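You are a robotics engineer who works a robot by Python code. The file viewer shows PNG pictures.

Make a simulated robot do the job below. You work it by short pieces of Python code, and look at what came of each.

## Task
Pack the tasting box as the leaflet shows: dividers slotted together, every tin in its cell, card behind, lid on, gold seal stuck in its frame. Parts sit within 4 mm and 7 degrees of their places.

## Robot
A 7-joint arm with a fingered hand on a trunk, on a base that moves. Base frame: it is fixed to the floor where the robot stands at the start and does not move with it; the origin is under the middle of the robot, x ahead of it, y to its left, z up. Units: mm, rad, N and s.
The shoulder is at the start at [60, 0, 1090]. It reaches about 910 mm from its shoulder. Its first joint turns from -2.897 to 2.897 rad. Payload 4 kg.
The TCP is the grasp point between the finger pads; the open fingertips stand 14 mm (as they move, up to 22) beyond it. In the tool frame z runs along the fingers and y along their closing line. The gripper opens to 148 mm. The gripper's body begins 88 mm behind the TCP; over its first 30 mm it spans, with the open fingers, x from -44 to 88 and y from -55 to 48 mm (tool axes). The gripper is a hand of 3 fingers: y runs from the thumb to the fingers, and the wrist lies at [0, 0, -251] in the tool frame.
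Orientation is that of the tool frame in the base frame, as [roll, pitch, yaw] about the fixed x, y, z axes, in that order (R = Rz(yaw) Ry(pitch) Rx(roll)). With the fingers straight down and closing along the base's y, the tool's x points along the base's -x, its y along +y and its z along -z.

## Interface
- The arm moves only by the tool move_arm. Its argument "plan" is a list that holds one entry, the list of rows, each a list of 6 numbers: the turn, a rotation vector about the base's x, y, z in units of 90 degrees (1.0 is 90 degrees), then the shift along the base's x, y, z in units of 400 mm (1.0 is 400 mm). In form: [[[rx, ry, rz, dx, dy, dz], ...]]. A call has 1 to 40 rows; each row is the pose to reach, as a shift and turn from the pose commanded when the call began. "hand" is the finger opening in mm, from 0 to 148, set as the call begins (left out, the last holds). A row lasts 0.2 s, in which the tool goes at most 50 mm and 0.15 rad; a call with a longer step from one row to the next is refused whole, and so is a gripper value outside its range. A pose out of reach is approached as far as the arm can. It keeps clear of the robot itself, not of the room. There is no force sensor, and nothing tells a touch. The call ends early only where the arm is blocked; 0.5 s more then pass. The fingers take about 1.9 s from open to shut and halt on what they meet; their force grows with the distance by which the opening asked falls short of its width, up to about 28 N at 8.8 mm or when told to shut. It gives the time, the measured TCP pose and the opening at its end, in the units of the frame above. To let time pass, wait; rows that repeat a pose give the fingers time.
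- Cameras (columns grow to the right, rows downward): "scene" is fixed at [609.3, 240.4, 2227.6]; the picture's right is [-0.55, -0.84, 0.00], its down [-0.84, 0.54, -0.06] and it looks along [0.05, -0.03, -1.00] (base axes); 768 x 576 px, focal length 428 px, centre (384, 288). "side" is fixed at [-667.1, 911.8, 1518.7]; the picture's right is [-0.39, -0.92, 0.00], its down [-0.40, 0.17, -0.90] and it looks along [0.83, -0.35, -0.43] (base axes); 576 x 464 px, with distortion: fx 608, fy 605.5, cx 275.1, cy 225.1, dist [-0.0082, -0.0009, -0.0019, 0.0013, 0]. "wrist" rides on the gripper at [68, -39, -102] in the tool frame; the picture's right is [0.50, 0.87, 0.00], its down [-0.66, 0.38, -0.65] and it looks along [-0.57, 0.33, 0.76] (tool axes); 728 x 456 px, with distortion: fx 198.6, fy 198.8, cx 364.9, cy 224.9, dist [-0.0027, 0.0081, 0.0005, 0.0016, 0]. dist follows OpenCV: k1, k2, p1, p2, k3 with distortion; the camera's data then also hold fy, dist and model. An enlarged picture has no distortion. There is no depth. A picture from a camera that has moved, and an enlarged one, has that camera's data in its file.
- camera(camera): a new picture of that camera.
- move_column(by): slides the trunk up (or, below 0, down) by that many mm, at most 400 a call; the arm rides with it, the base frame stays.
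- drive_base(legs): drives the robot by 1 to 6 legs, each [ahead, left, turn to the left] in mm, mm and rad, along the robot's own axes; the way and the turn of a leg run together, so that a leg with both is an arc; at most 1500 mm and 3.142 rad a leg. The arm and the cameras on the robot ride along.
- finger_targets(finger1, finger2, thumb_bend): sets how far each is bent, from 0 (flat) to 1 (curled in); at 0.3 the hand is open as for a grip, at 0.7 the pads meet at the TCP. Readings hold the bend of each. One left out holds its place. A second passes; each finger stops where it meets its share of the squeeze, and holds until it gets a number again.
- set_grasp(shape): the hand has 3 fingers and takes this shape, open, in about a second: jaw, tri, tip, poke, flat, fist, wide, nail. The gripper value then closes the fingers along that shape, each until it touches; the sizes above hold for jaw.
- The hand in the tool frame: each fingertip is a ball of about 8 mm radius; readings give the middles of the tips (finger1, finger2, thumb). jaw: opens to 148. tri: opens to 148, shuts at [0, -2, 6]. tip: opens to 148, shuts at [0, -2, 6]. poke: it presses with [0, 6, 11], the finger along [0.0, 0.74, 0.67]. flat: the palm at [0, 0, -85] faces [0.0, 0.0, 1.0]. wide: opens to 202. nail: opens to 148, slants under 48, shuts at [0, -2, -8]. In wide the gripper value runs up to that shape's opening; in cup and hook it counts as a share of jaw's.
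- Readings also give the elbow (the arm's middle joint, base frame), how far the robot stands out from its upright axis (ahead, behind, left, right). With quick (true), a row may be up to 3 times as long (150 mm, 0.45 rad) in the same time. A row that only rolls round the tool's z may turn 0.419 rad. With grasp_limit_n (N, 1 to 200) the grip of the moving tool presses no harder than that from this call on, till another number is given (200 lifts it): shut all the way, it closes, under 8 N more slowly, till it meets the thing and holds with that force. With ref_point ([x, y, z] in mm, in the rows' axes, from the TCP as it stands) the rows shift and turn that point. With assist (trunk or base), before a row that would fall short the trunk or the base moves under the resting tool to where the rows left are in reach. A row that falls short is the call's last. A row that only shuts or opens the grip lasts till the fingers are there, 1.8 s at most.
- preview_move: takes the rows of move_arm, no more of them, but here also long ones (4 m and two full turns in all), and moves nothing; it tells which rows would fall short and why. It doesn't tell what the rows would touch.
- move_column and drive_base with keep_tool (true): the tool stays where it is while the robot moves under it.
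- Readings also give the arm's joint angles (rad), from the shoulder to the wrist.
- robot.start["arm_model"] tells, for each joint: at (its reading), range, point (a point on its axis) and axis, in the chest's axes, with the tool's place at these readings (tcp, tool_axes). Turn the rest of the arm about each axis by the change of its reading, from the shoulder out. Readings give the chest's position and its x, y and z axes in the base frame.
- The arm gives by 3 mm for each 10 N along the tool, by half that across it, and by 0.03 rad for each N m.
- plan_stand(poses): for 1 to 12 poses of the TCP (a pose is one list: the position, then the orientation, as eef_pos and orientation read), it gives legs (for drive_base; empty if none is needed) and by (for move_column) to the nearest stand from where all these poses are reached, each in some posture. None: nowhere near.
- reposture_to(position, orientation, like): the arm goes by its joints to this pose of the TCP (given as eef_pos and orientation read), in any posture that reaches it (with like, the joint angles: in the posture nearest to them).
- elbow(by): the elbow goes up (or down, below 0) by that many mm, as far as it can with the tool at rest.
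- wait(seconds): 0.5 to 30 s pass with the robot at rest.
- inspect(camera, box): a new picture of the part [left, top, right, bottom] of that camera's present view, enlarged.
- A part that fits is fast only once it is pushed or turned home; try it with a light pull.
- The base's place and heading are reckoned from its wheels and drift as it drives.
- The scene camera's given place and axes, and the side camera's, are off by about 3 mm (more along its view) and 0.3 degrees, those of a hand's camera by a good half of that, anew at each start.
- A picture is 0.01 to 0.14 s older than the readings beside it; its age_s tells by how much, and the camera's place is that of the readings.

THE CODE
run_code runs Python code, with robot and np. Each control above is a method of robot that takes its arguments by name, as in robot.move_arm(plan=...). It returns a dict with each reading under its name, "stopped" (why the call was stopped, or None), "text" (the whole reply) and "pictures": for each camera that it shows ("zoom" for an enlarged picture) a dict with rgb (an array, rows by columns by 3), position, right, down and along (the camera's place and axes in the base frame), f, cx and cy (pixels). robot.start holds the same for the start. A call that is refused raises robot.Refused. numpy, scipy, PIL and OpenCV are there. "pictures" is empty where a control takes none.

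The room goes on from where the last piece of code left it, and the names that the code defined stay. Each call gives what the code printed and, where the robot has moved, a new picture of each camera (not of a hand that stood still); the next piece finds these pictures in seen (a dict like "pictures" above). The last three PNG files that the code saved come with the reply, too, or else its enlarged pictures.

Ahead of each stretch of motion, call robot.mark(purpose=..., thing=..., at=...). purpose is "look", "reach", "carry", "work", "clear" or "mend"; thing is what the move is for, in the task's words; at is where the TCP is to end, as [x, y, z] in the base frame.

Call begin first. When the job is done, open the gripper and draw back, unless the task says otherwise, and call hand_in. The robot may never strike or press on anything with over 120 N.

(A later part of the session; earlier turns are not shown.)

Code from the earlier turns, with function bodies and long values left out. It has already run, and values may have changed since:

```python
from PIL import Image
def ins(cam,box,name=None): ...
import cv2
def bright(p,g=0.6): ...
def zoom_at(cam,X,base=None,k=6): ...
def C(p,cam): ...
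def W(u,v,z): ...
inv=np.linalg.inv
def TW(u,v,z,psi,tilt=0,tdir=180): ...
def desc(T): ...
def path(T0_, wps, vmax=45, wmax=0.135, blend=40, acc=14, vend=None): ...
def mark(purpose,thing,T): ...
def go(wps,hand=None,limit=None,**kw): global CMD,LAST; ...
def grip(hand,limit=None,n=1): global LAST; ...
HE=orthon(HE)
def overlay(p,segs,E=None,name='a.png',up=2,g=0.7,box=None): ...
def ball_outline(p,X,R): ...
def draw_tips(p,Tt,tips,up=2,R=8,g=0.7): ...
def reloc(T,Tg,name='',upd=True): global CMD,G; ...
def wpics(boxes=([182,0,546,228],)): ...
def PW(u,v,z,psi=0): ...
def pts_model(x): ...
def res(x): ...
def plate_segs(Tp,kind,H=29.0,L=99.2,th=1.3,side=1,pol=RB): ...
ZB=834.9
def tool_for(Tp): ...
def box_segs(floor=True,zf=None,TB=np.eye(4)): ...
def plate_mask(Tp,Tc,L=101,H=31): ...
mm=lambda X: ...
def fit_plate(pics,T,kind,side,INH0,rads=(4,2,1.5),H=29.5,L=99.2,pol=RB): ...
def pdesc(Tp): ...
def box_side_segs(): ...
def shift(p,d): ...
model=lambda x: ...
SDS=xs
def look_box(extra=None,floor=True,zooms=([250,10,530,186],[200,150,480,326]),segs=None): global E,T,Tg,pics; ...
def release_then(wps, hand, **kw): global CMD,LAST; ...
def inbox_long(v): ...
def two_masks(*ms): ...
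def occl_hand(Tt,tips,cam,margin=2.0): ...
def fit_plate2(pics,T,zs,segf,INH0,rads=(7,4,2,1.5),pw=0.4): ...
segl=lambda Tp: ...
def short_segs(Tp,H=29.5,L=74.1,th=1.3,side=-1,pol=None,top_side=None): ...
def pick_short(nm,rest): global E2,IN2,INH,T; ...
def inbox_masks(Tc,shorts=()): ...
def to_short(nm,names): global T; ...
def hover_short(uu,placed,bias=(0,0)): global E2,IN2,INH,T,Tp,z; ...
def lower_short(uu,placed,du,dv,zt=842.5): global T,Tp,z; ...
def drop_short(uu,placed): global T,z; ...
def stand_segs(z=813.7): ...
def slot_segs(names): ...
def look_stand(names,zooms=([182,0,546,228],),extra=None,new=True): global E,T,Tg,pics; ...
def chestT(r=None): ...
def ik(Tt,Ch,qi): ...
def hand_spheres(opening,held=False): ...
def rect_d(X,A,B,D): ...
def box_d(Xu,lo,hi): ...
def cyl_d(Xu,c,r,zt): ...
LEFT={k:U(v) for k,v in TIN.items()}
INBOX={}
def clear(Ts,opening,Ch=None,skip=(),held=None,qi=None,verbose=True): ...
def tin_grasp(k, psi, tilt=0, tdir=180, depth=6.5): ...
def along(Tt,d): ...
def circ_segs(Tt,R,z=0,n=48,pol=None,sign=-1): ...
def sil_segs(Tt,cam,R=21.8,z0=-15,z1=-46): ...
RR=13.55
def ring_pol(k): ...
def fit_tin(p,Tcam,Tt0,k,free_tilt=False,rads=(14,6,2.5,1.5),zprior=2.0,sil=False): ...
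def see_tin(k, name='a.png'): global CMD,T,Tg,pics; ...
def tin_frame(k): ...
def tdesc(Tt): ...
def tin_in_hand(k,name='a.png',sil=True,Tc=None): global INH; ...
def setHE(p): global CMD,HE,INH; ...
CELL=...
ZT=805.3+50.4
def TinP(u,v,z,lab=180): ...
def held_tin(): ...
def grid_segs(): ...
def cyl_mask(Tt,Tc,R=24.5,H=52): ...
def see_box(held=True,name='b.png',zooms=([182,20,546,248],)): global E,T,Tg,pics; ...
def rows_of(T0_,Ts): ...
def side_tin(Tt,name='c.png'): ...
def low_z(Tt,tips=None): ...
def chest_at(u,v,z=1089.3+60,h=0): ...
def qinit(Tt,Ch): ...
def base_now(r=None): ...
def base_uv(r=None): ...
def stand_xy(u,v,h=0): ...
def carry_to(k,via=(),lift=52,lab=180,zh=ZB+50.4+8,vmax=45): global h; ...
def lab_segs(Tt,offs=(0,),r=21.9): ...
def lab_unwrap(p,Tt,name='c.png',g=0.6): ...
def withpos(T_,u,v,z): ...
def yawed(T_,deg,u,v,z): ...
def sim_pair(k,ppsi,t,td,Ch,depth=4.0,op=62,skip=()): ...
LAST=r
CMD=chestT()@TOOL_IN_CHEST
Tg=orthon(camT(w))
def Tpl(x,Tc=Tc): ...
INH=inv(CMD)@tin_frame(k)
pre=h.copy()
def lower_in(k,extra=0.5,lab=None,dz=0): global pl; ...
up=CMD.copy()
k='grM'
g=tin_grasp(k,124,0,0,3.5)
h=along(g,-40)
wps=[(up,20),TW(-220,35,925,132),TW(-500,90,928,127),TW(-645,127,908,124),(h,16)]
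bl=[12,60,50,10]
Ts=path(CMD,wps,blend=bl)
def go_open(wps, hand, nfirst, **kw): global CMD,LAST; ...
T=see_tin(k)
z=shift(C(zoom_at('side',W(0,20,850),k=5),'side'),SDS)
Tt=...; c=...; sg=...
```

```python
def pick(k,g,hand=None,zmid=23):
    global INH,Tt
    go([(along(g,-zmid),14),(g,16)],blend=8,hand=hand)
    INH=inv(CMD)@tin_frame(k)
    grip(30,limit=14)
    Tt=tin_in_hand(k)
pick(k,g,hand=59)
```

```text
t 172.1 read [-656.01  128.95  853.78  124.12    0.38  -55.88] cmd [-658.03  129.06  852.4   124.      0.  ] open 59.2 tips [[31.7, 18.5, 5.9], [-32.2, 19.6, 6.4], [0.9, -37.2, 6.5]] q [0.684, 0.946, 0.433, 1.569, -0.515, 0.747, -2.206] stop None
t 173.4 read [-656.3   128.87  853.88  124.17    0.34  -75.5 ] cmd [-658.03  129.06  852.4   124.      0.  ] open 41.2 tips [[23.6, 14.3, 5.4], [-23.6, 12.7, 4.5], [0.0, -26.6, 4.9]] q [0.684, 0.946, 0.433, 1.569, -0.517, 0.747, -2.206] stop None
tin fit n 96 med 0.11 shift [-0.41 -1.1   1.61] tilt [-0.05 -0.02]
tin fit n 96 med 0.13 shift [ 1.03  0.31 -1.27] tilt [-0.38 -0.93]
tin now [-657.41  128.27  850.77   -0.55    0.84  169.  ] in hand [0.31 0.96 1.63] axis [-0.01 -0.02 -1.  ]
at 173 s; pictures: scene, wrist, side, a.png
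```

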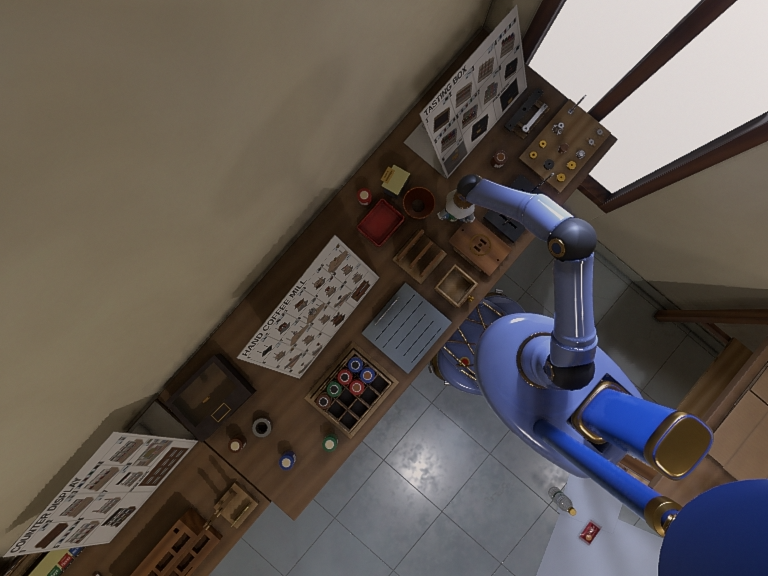

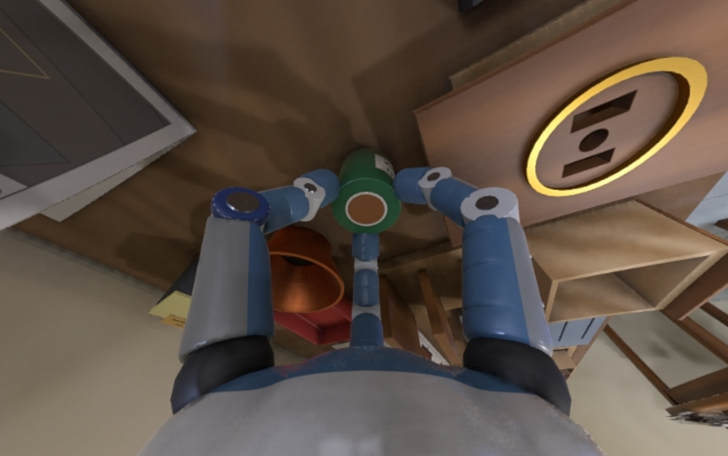

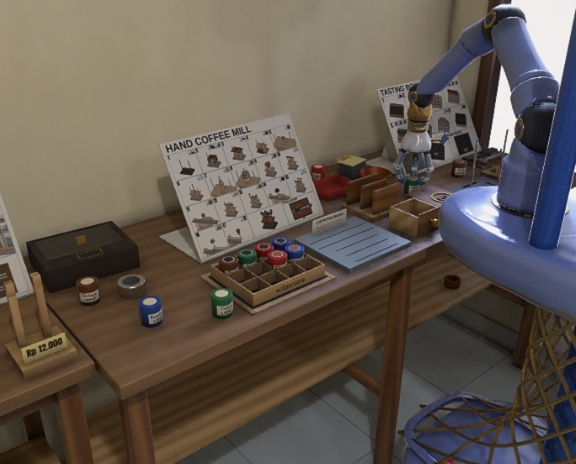

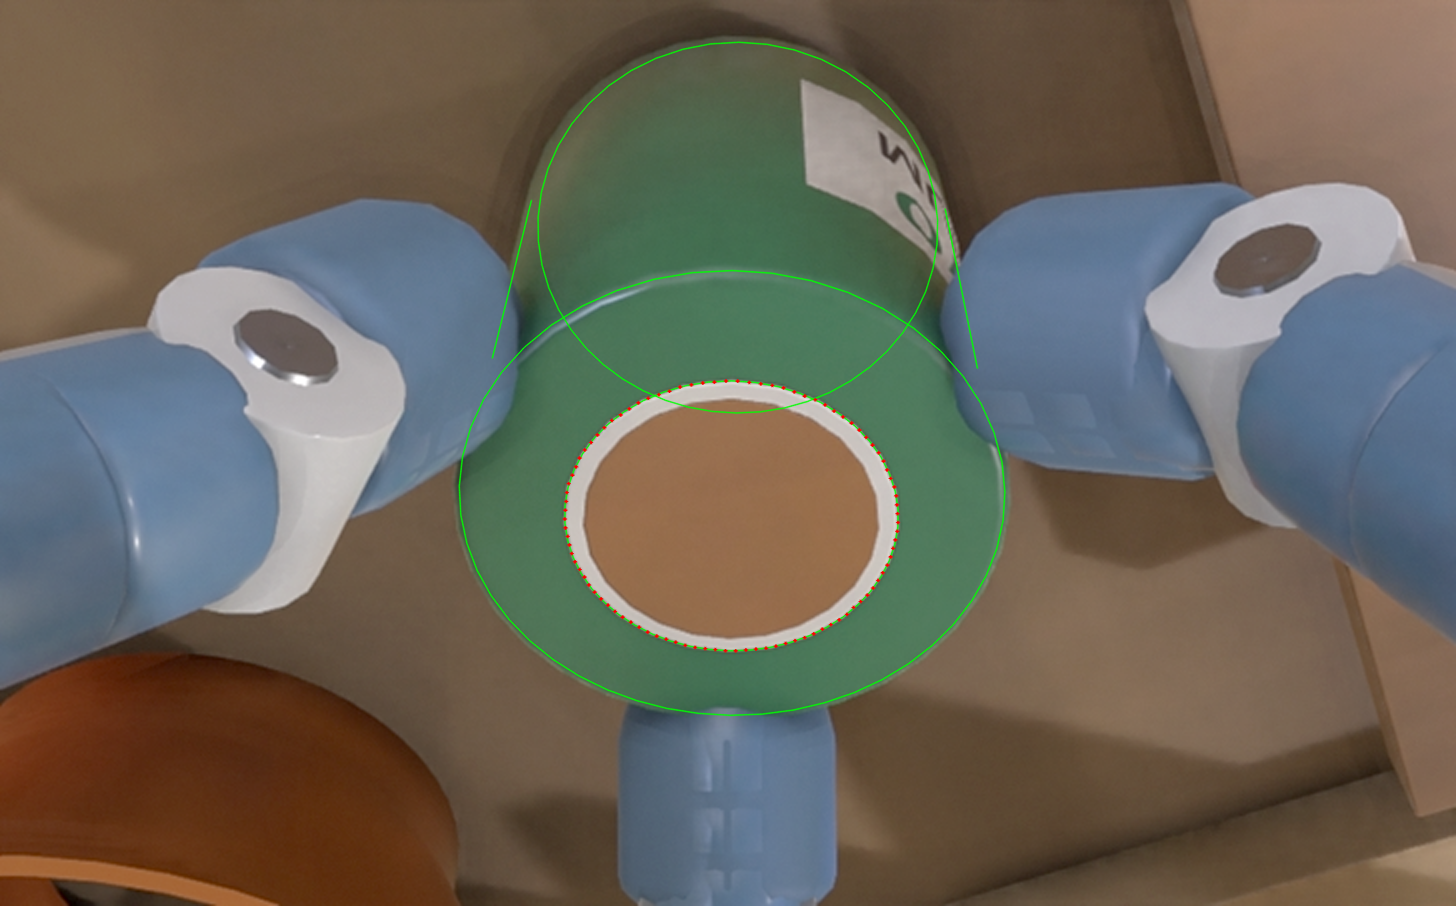

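```python
mark('carry','green medium tin',tool_for(TinP(*CELL[k],ZT)))
up=CMD.copy(); up[2,3]+=10
go([(up,8)])
Tt=tin_in_hand(k)
```

```text
t 174.2 read [-657.39  128.27  863.28  124.17    0.34  -75.5 ] cmd [-658.03  129.06  862.4   124.      0.  ] open 40.7 tips [[23.6, 14.3, 5.4], [-23.6, 12.7, 4.5], [0.0, -26.6, 4.9]] q [0.693, 0.925, 0.44, 1.574, -0.51, 0.763, -2.211] stop None
tin fit n 96 med 0.08 shift [-1.01 -0.26  1.16] tilt [-0.04  0.01]
tin fit n 96 med 0.15 shift [ 0.99  0.27 -1.18] tilt [-0.06 -0.  ]
tin now [-657.42  128.28  860.75   -0.61    0.83  169.  ] in hand [0.31 0.94 1.65] axis [-0.01 -0.02 -1.  ]
at 174 s; pictures: scene, wrist, side, a.png
```

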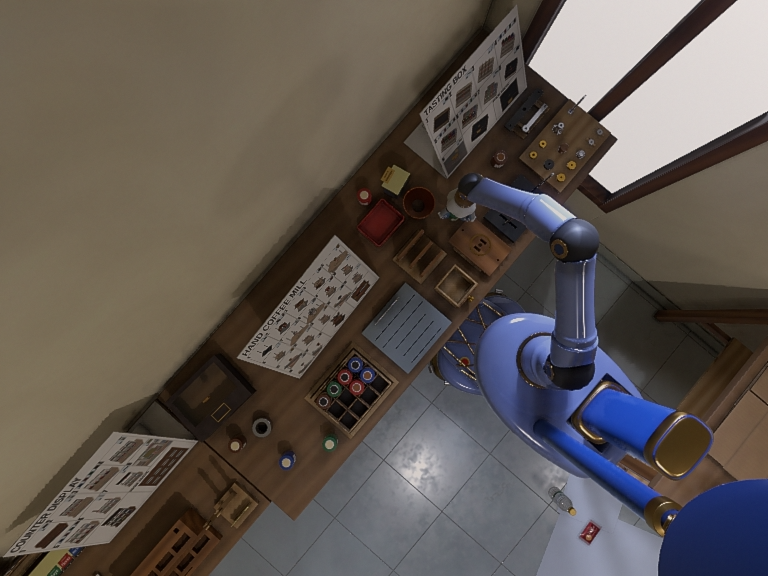

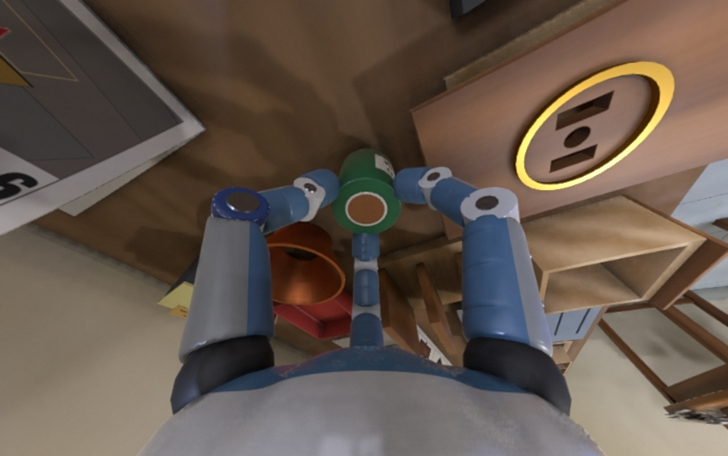

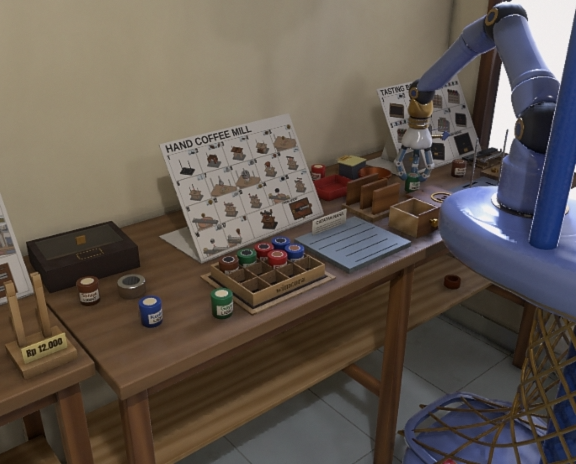

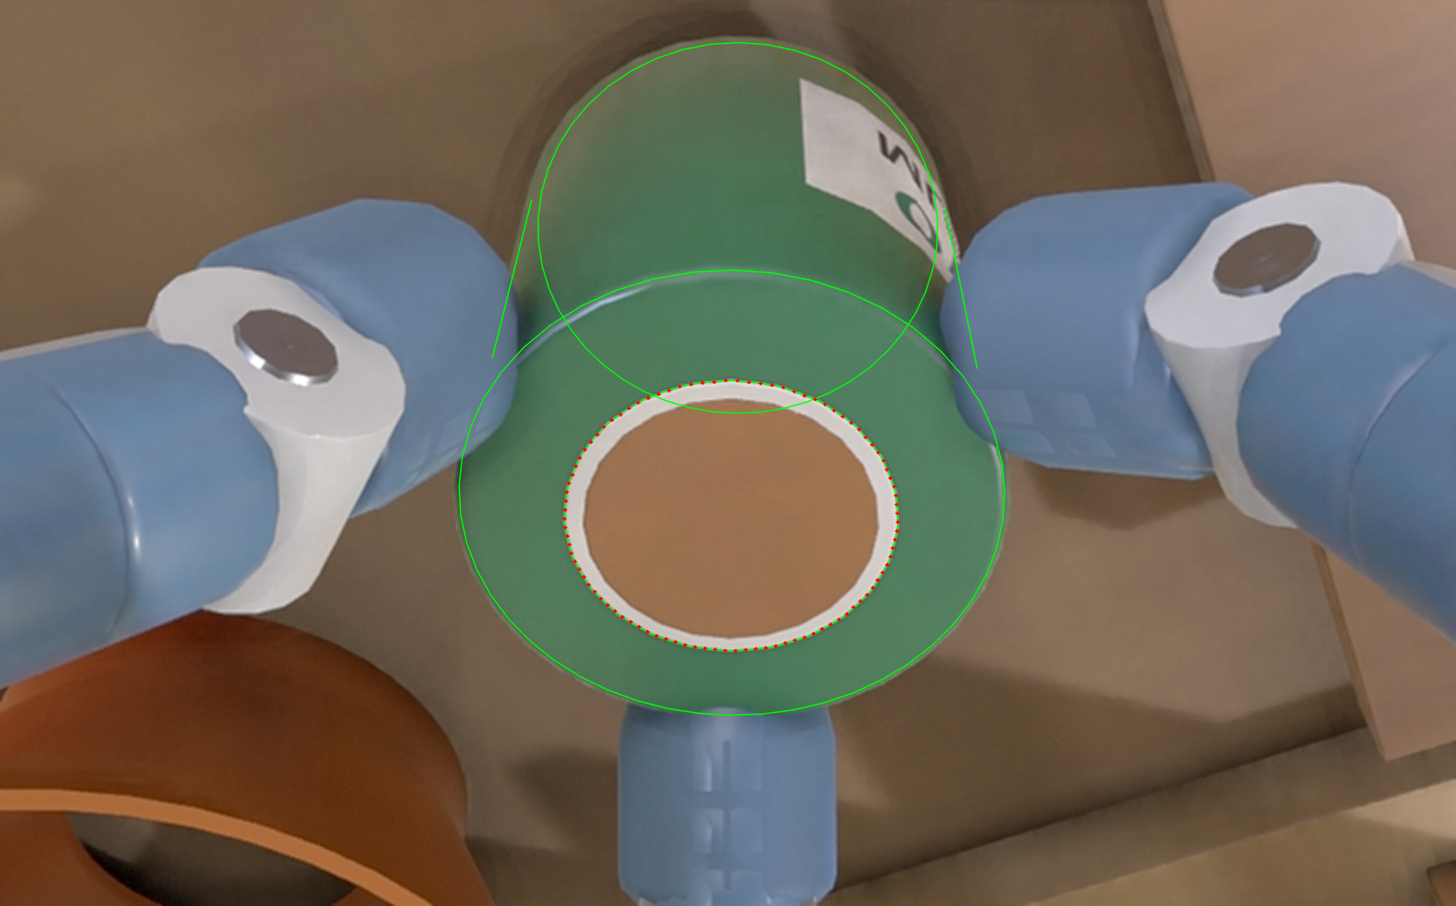

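```python
LEFT.pop(k,None); c=CELL[k]; h=tool_for(TinP(c[0],c[1],ZB+50.4+26,180)); pre=h.copy(); pre[2,3]=928
wps=[(withpos(CMD,-652,126,945),30),yawed(CMD,3,-450,65,958),yawed(CMD,9,-100,8,938),pre,(h,16)]
bl=[35,60,40,10]
Ts=path(CMD,wps,blend=bl); clear(Ts,43,held=held_tin()); print(desc(h),len(Ts))
go(wps,blend=bl)
T=see_box(); Tt=tin_in_hand(k,Tc=T)
```

```text
ik err 0.0 q4 min 1.15 q7 -2.56 -1.39 [((10.0, 21, 81), 'rdM'), ((10.0, 21, 83), 'grD'), ((12.6, 5, 85), 'rack'), ((19.0, 0, 82), 'table'), ((21.5, 0, 79), 'plate'), ((24.3, 21, 79), 'box'), ((24.5, 18, 83), 'rdD'), ((24.7, 17, 82), 'blM'), ((28.3, 17, 83), 'blD'), ((28.5, 21, 84), 'brD')]
[ 25.16   0.65 912.97 135.     1.03 154.62] 22
t 179.1 read [  28.29    0.78  912.18  135.11    0.79 -178.69] cmd [ 25.16   0.65 912.97 135.     1.03] open 42.1 tips [[24.0, 12.9, 5.1], [-23.6, 12.7, 4.5], [0.9, -28.5, 4.6]] q [-0.693, 1.051, 0.534, 1.15, -0.541, 1.07, -1.115] stop None
edgefit n [232, 215] med 0.196
tool [  29.42   -1.79  911.49  135.23    0.87 -168.18] minus cmd [ 4.26 -2.45 -1.48  0.23]
tin fit n 96 med 0.1 shift [-1.05  0.44  1.3 ] tilt [-0.03  0.03]
tin fit n 96 med 0.15 shift [ 0.94  0.06 -1.09] tilt [0.07 0.34]
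tin now [ 29.76  -2.16 910.03  -0.54  -0.26 180.23] in hand [0.03 0.51 1.45] axis [-0.   -0.01 -1.  ]
at 179 s; pictures: scene, wrist, side, b.png, a.png
```

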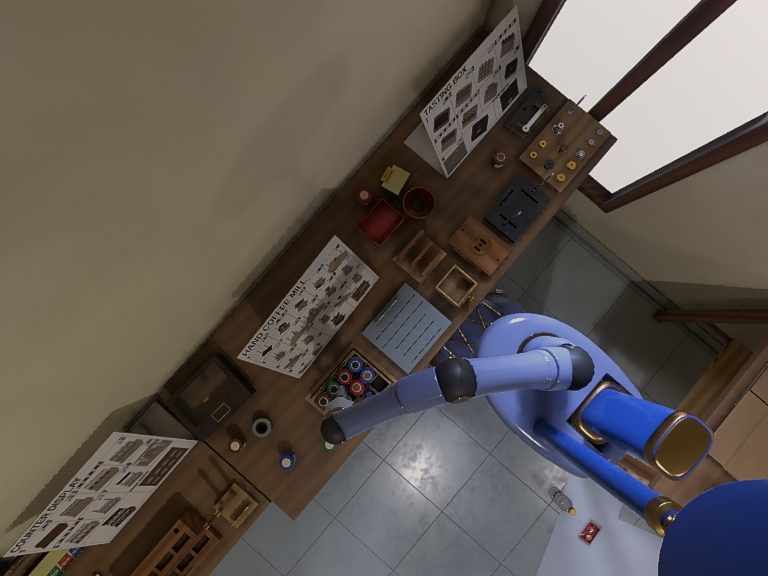

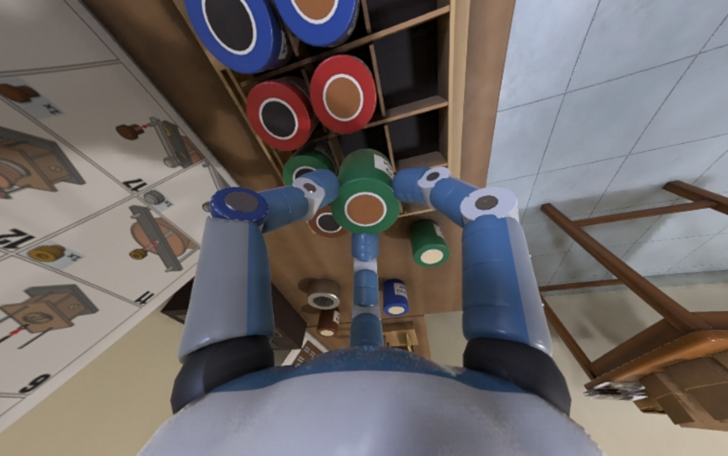

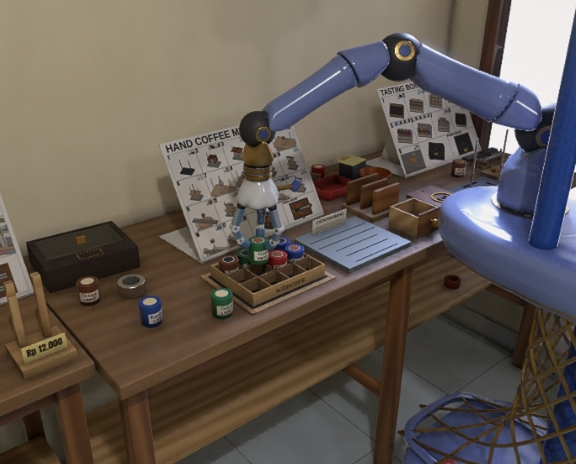

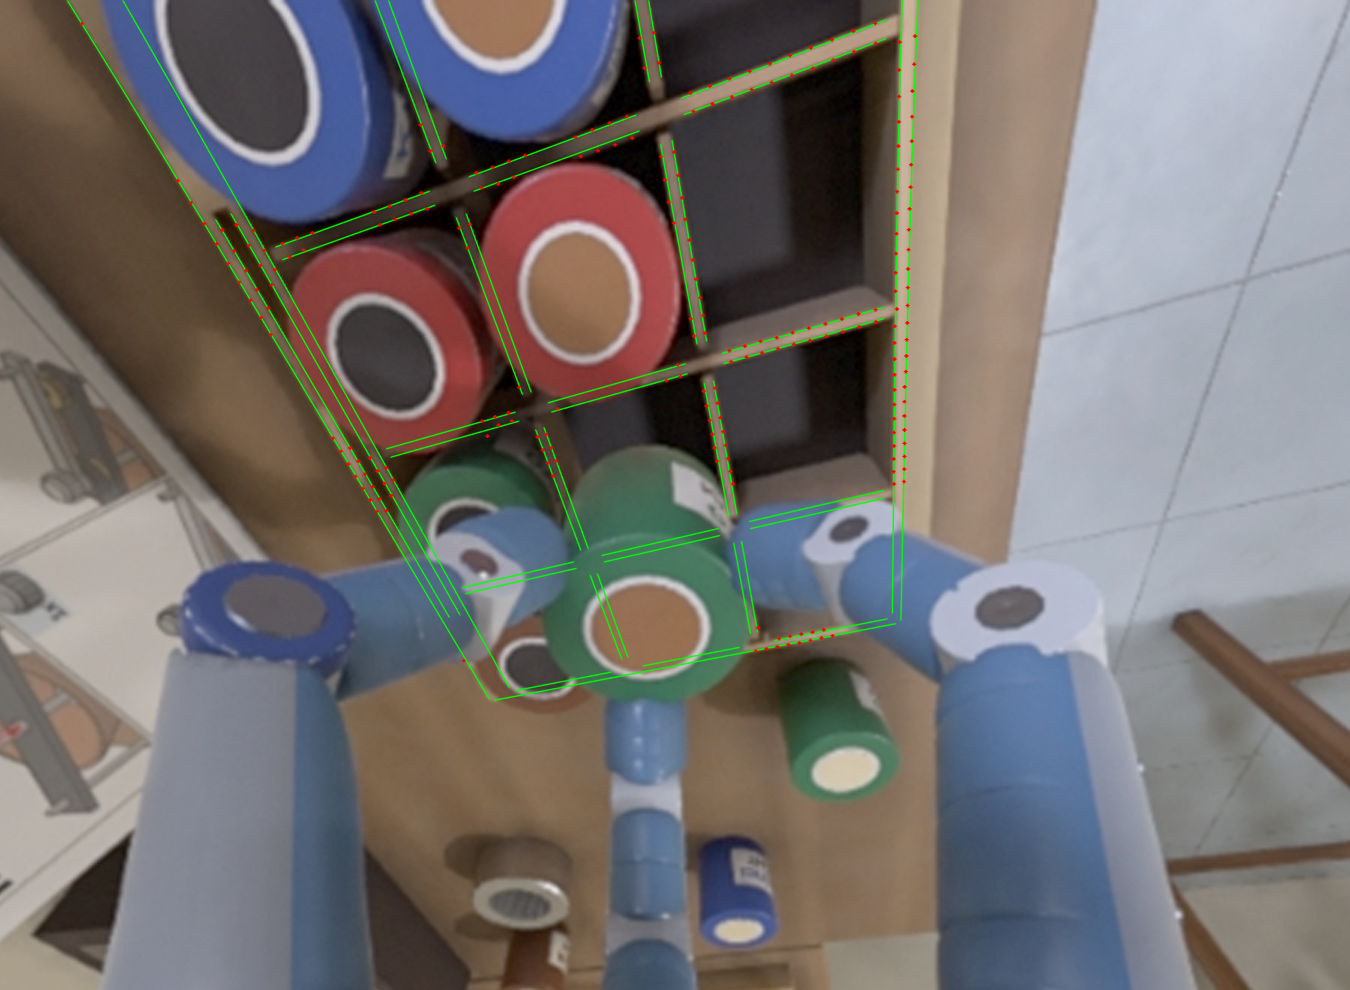

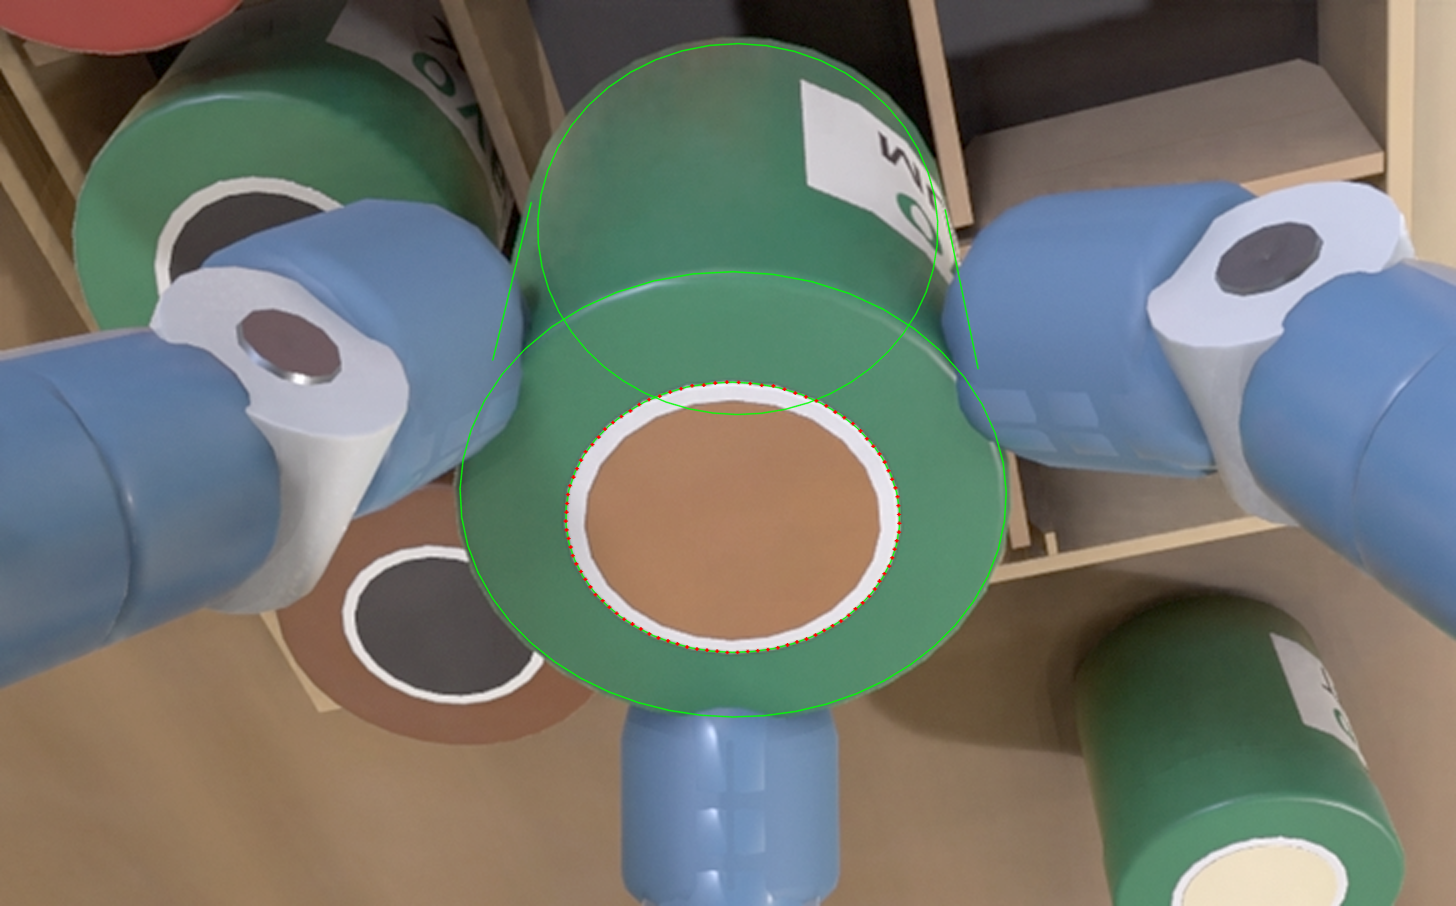

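```python
reloc(T,Tg,'over cell grM')
lower_in(k,extra=1.0)
T=see_box(); Tt=tin_in_hand(k,Tc=T); print(low_z(T@inv(HE)))
z=side_tin(Tt)
```

```text
vision [  29.42   -1.79  911.49  135.23    0.87 -168.18] | minus cmd [ 4.26 -2.45 -1.48  0.23]
lift 1.0
t 180.6 read [ 23.81  -0.67 855.95 135.06   0.9  131.39] cmd [ 25.27   0.17 858.16 135.24   0.7 ] open 42.1 tips [[24.0, 12.9, 5.1], [-23.6, 12.7, 4.5], [0.9, -28.5, 4.6]] q [-0.705, 1.14, 0.499, 1.141, -0.567, 0.997, -1.107] stop None
edgefit n [187, 142] med 0.242
tool [ 25.24   0.18 856.81 135.21   0.98 133.39] minus cmd [-0.03  0.01 -1.35 -0.02]
tin fit n 96 med 0.08 shift [-0.93 -0.06  1.11] tilt [-0.04  0.01]
tin fit n 96 med 0.16 shift [ 0.92  0.06 -1.09] tilt [0.06 0.03]
tin now [ 25.55  -0.19 855.37   0.41  -0.11 180.21] in hand [0.04 0.51 1.43] axis [-0.   -0.01 -1.  ]
[851.5  852.08 852.7 ]
at 181 s; pictures: scene, wrist, side, b.png, a.png, c.png
```

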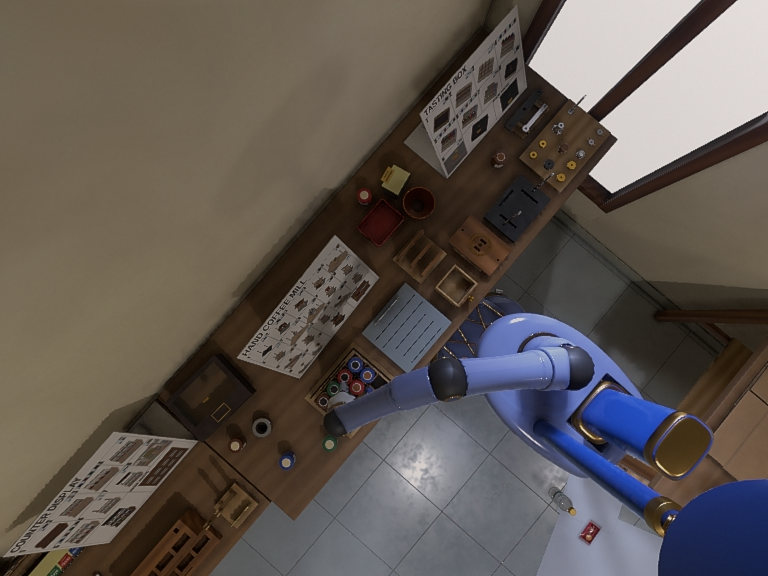

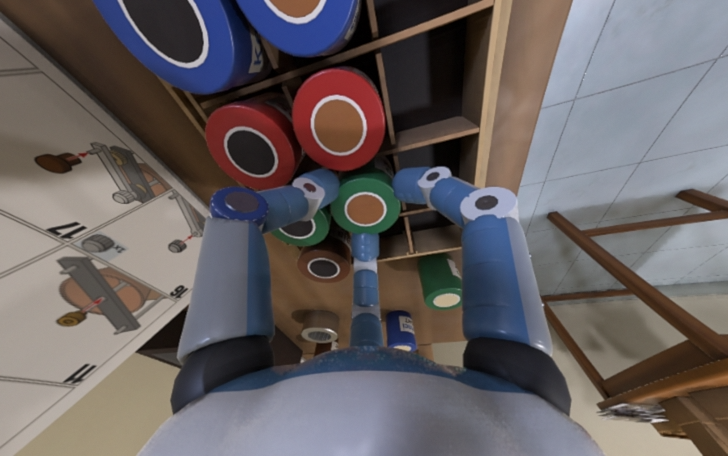

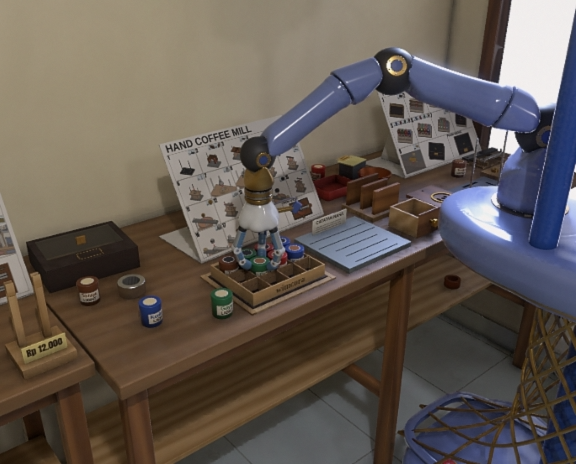

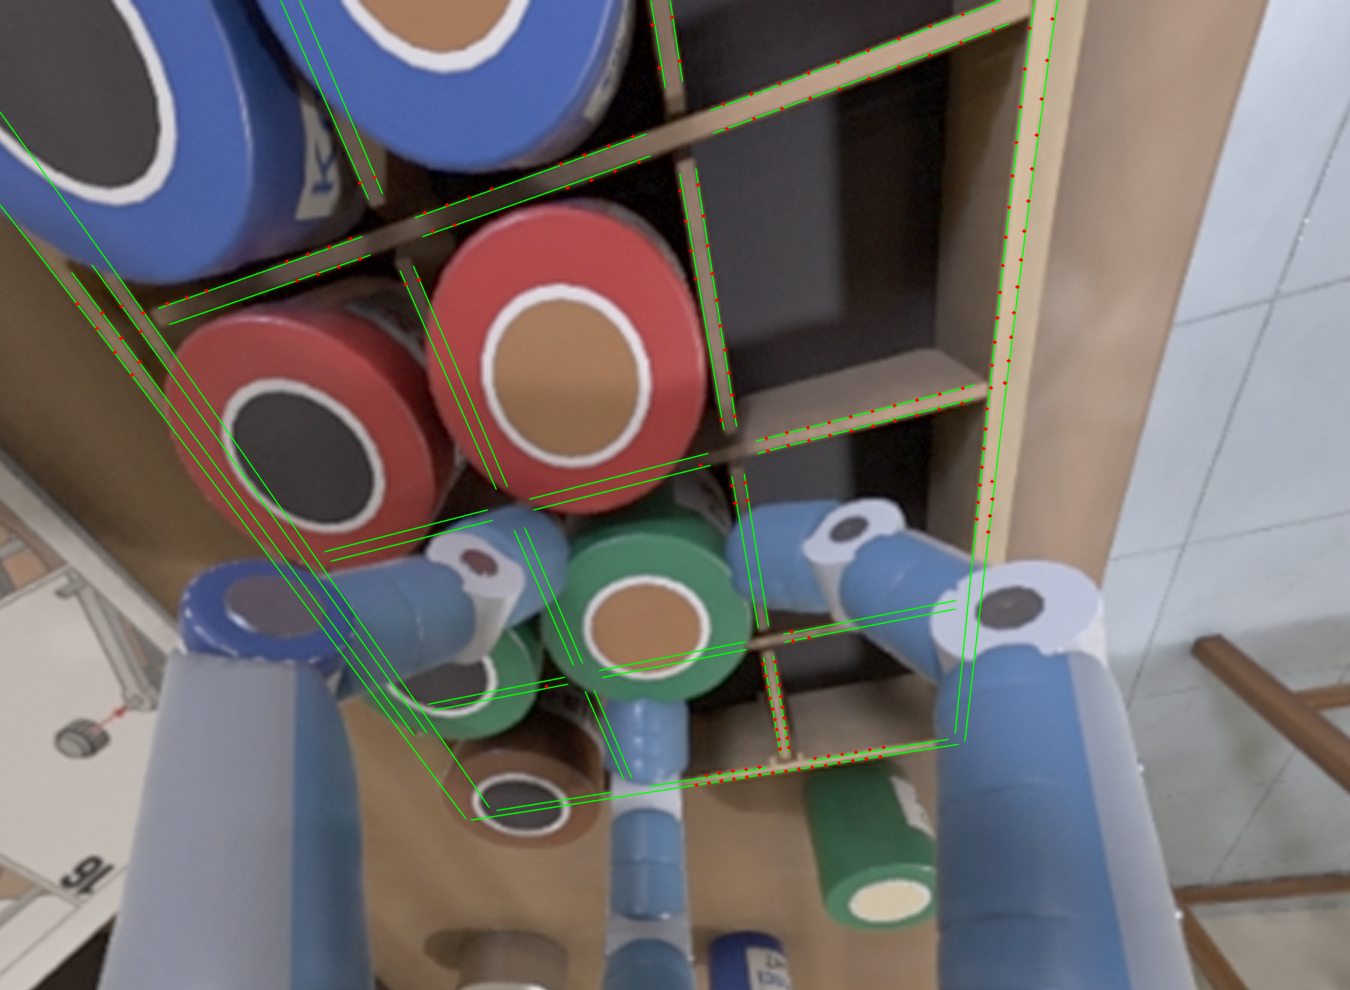

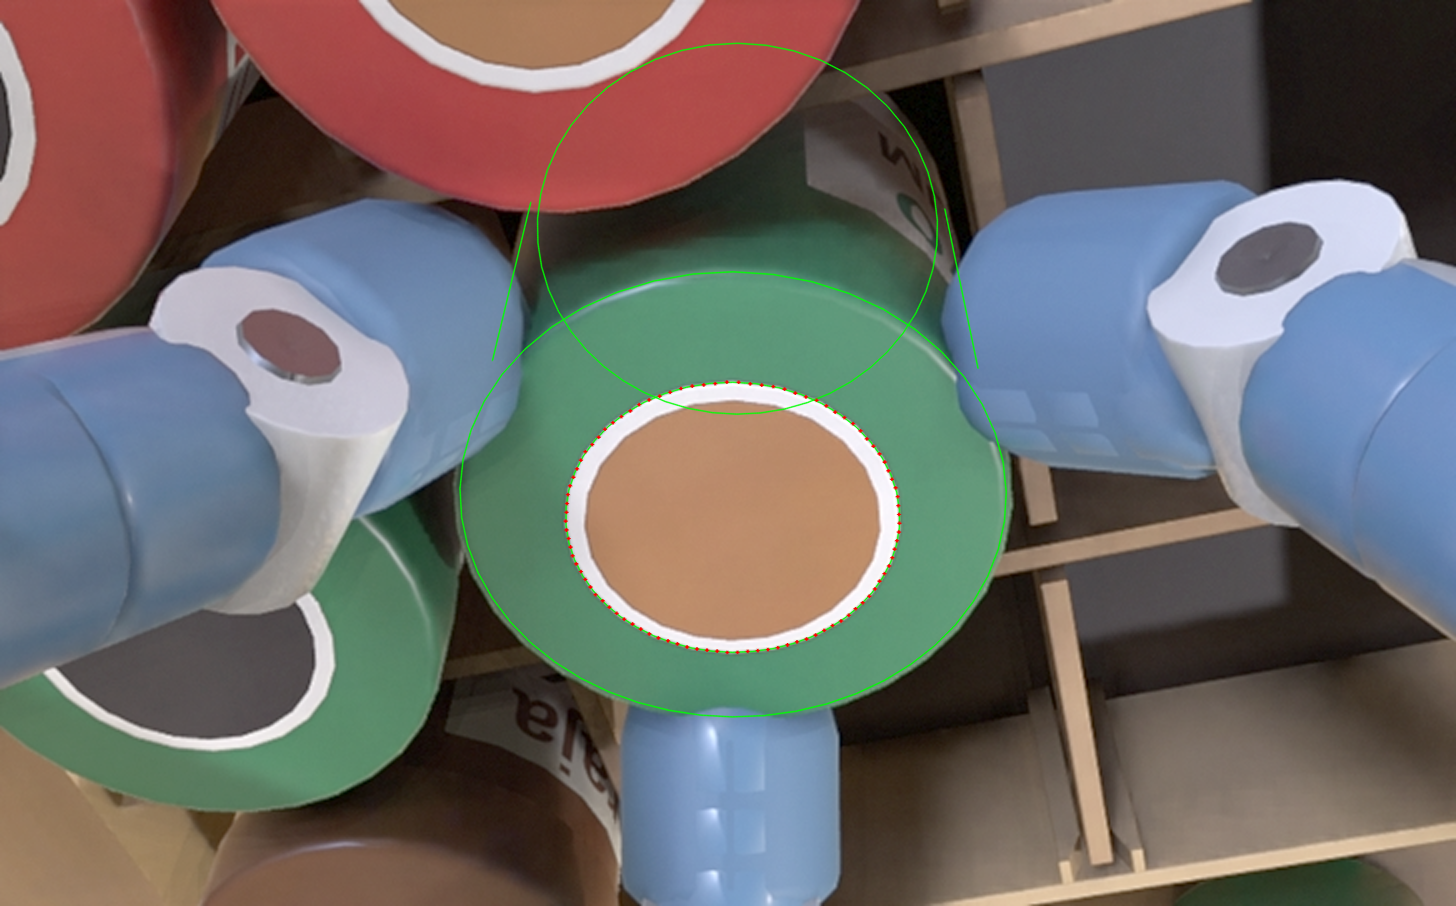

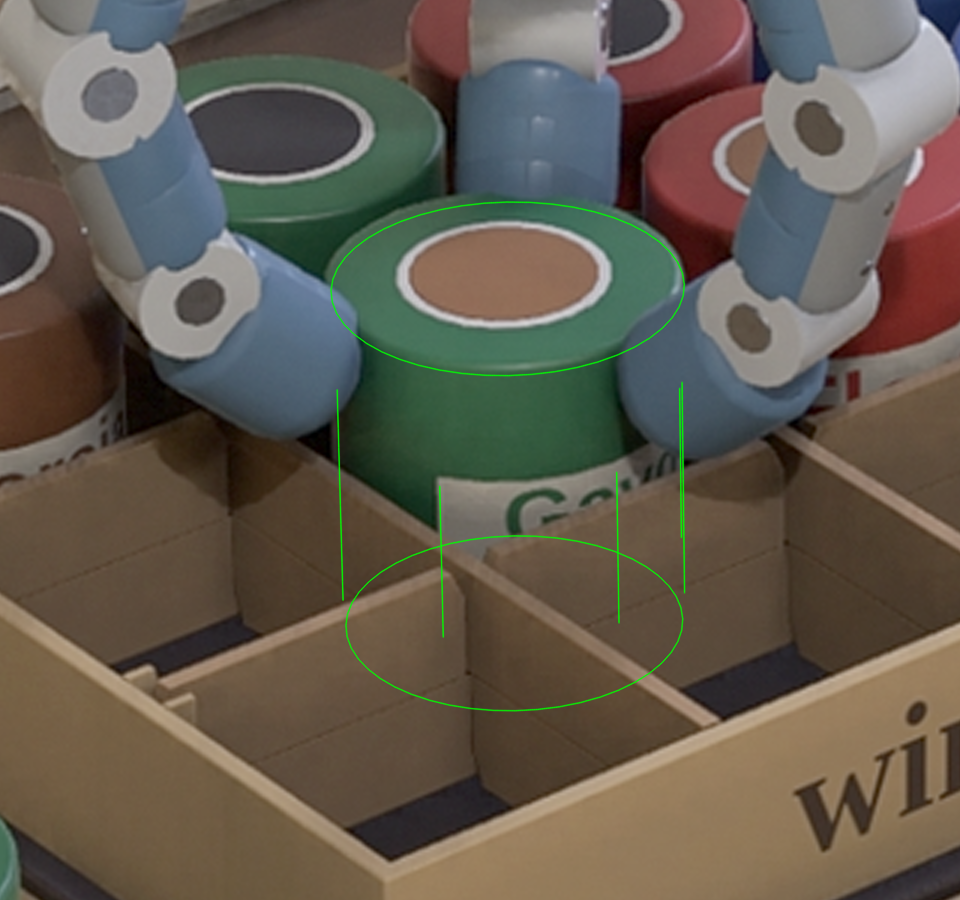

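```python
INBOX[k]=CELL[k]; reloc(T,Tg,'placed grM')
up=CMD.copy(); up[2,3]+=34
k='brM'; g=tin_grasp(k,113.5,4,136,4.2); h=along(g,-40)
wps=[(up,20),TW(-200,35,925,131),TW(-520,105,928,123,2,136),TW(-860,130,908,114,4,136),(h,16)]; bl=[12,60,60,14]
Ts=path(CMD,wps,blend=bl); clear(Ts+[g],60,skip=('grM',k)); print(len(Ts))
mark('clear','green medium tin',up); grip(50)
mark('reach','brown medium tin',g)
go(wps,blend=bl)
T=see_tin(k); reloc(T,Tg,'hover brM')
def side_box(name='b.png'):
    z=shift(C(zoom_at('side',W(0,10,850),k=4.5),'side'),SDS); sg=[]
    for kk,c in INBOX.items(): sg+=circ_segs(TinP(c[0],c[1],855.3),RR)
    overlay(z,sg,None,name,up=2)
side_box()
```

```text
vision [ 25.24   0.18 856.81 135.21   0.98 133.39] | minus cmd [-0.03  0.01 -1.35 -0.02]
ik err 0.0 q4 min 0.8 q7 -2.72 -1.35 [((1.2, 0, 44), 'rdD'), ((3.6, 0, 44), 'grD'), ((3.8, 0, 44), 'rdM'), ((9.7, 0, 28), 'brD'), ((15.1, 0, 29), 'box'), ((22.2, 16, 29), 'rack'), ((26.6, 3, 44), 'blD')]
27
t 181.9 read [ 25.69   0.39 855.99 135.06   0.9  131.39] cmd [ 25.24   0.18 856.81 135.21   0.98] open 48.7 tips [[27.2, 15.8, 5.9], [-28.2, 15.1, 5.7], [0.0, -32.0, 6.1]] q [-0.705, 1.14, 0.499, 1.141, -0.567, 0.995, -1.107] stop None
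t 187.8 read [-893.53  129.33  891.19  113.58    3.97  134.76] cmd [-893.31  129.52  889.65  113.5     4.  ] open 50.1 tips [[27.2, 15.8, 5.9], [-28.8, 15.7, 5.6], [0.0, -33.3, 5.8]] q [0.901, 1.201, 0.435, 0.852, -0.459, 1.094, -2.536] stop None
tin fit n 96 med 0.06 shift [ 1.44 -3.84 -0.04] tilt [ 0.01 -0.  ]
tin fit n 96 med 0.11 shift [ 1.39  0.86 -2.8 ] tilt [0.04 0.01]
tin offset [ 2.83 -2.97 -2.83]
vision [-896.14  132.49  892.49  113.5     4.    136.  ] | minus cmd [-2.83  2.97  2.83  0.  ]
at 188 s; pictures: scene, wrist, side, a.png, b.png
```

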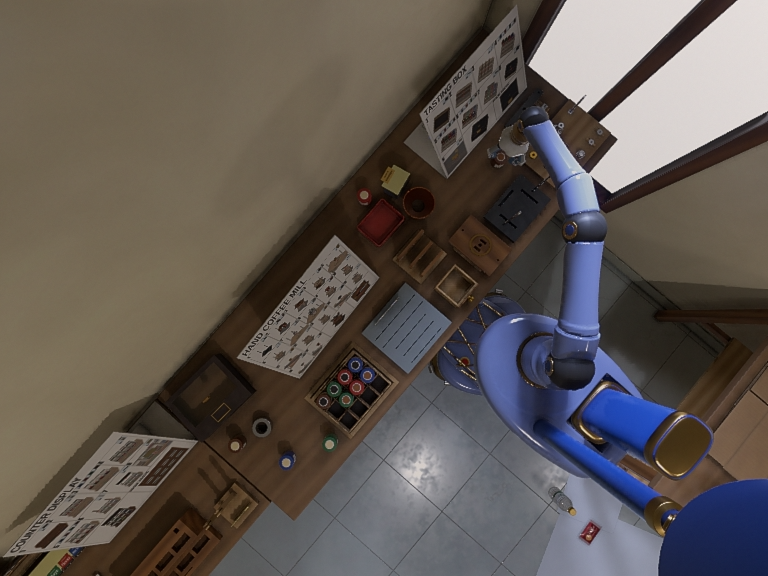

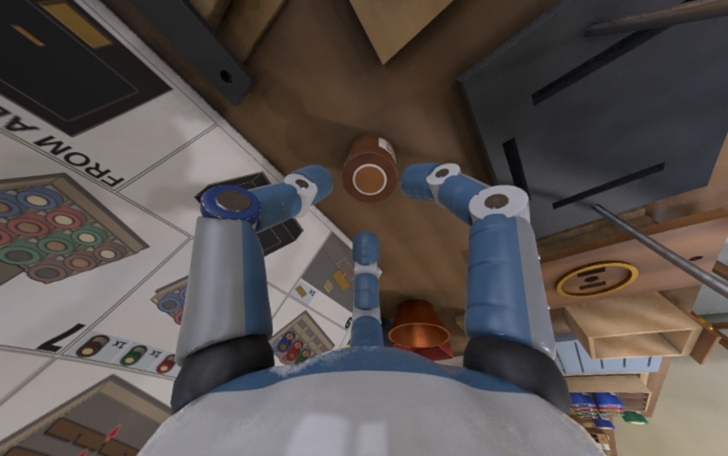

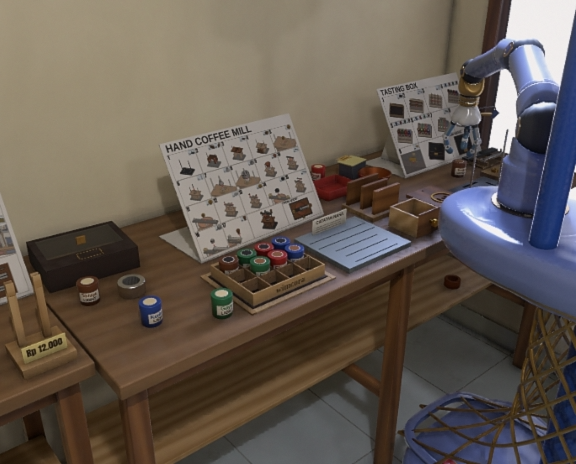

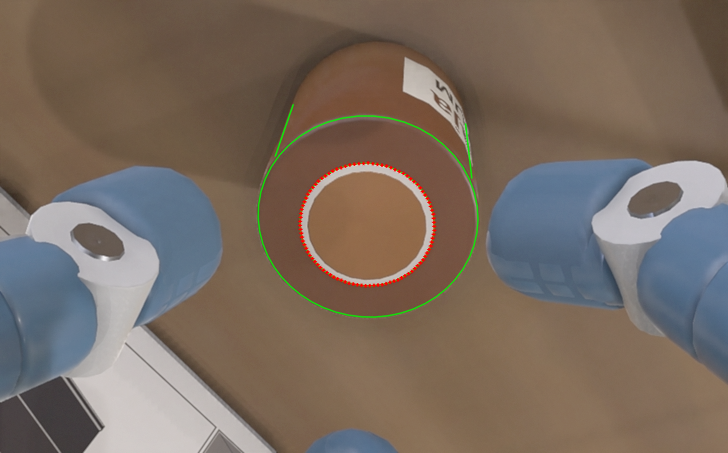

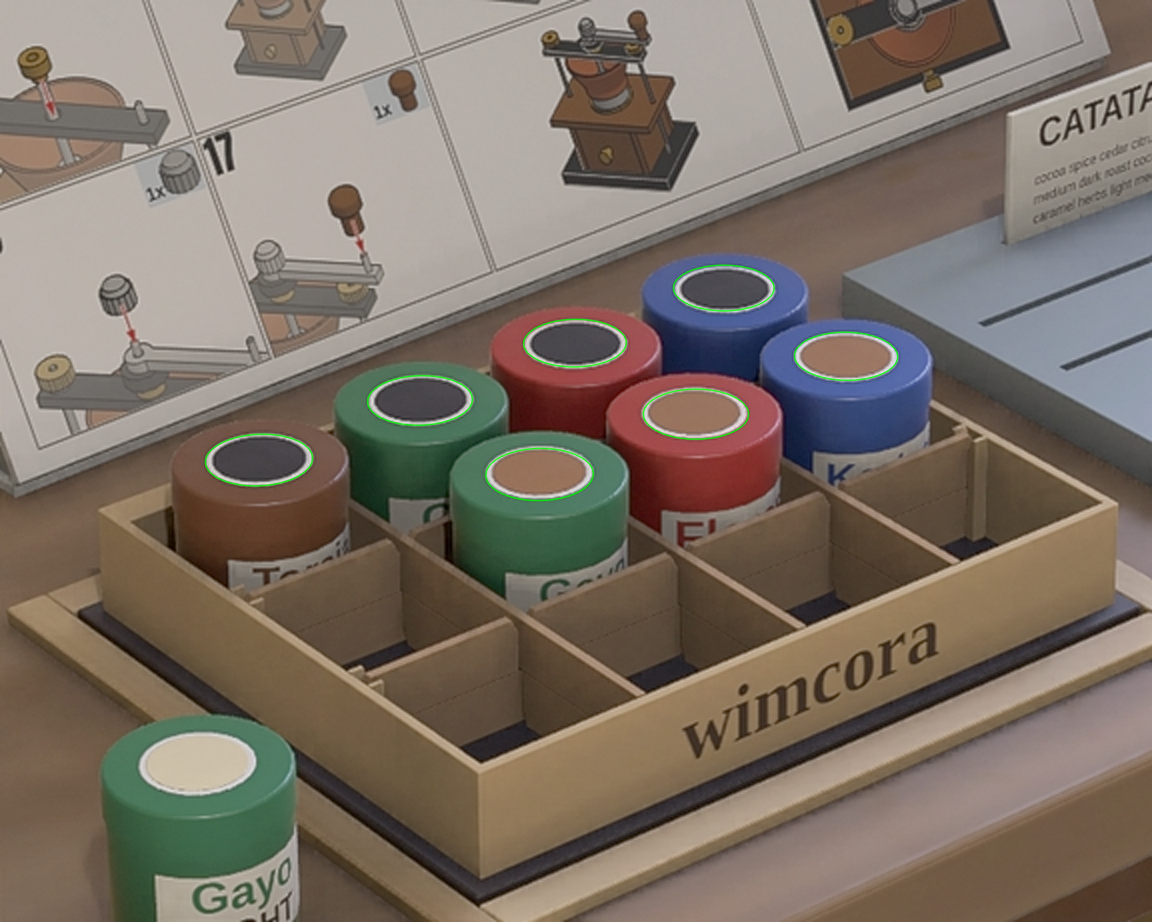

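```python
p1=ins('wrist',[0,150,200,330]); Image.fromarray(cv2.resize(np.rot90(bright(p1,0.55),2),None,fx=2,fy=2,interpolation=cv2.INTER_CUBIC)).save('b.png')
pick(k,g,hand=61)
```

```text
t 189.1 read [-895.57  131.52  849.22  113.58    3.97  134.76] cmd [-895.25  131.52  849.75  113.5     4.  ] open 61.4 tips [[33.0, 18.5, 6.8], [-32.9, 19.2, 6.2], [0.4, -37.6, 6.0]] q [0.894, 1.274, 0.419, 0.838, -0.471, 1.033, -2.534] stop None
t 190.2 read [-895.69  131.59  849.12  113.58    4.08  134.18] cmd [-895.25  131.52  849.75  113.5     4.  ] open 43.3 tips [[24.0, 14.1, 5.0], [-23.8, 14.0, 5.4], [0.1, -26.9, 5.2]] q [0.894, 1.272, 0.419, 0.838, -0.471, 1.031, -2.534] stop None
tin fit n 96 med 0.1 shift [ 0.63 -1.28  3.12] tilt [-0.03  0.  ]
tin fit n 96 med 0.13 shift [ 0.95  0.56 -1.24] tilt [ 0.2  -0.05]
tin now [-893.94  131.07  852.32    0.17    0.12  158.5 ] in hand [-0.18  1.21 -2.65] axis [-0.03 -0.06 -1.  ]
at 190 s; pictures: scene, wrist, side, b.png, a.png
```

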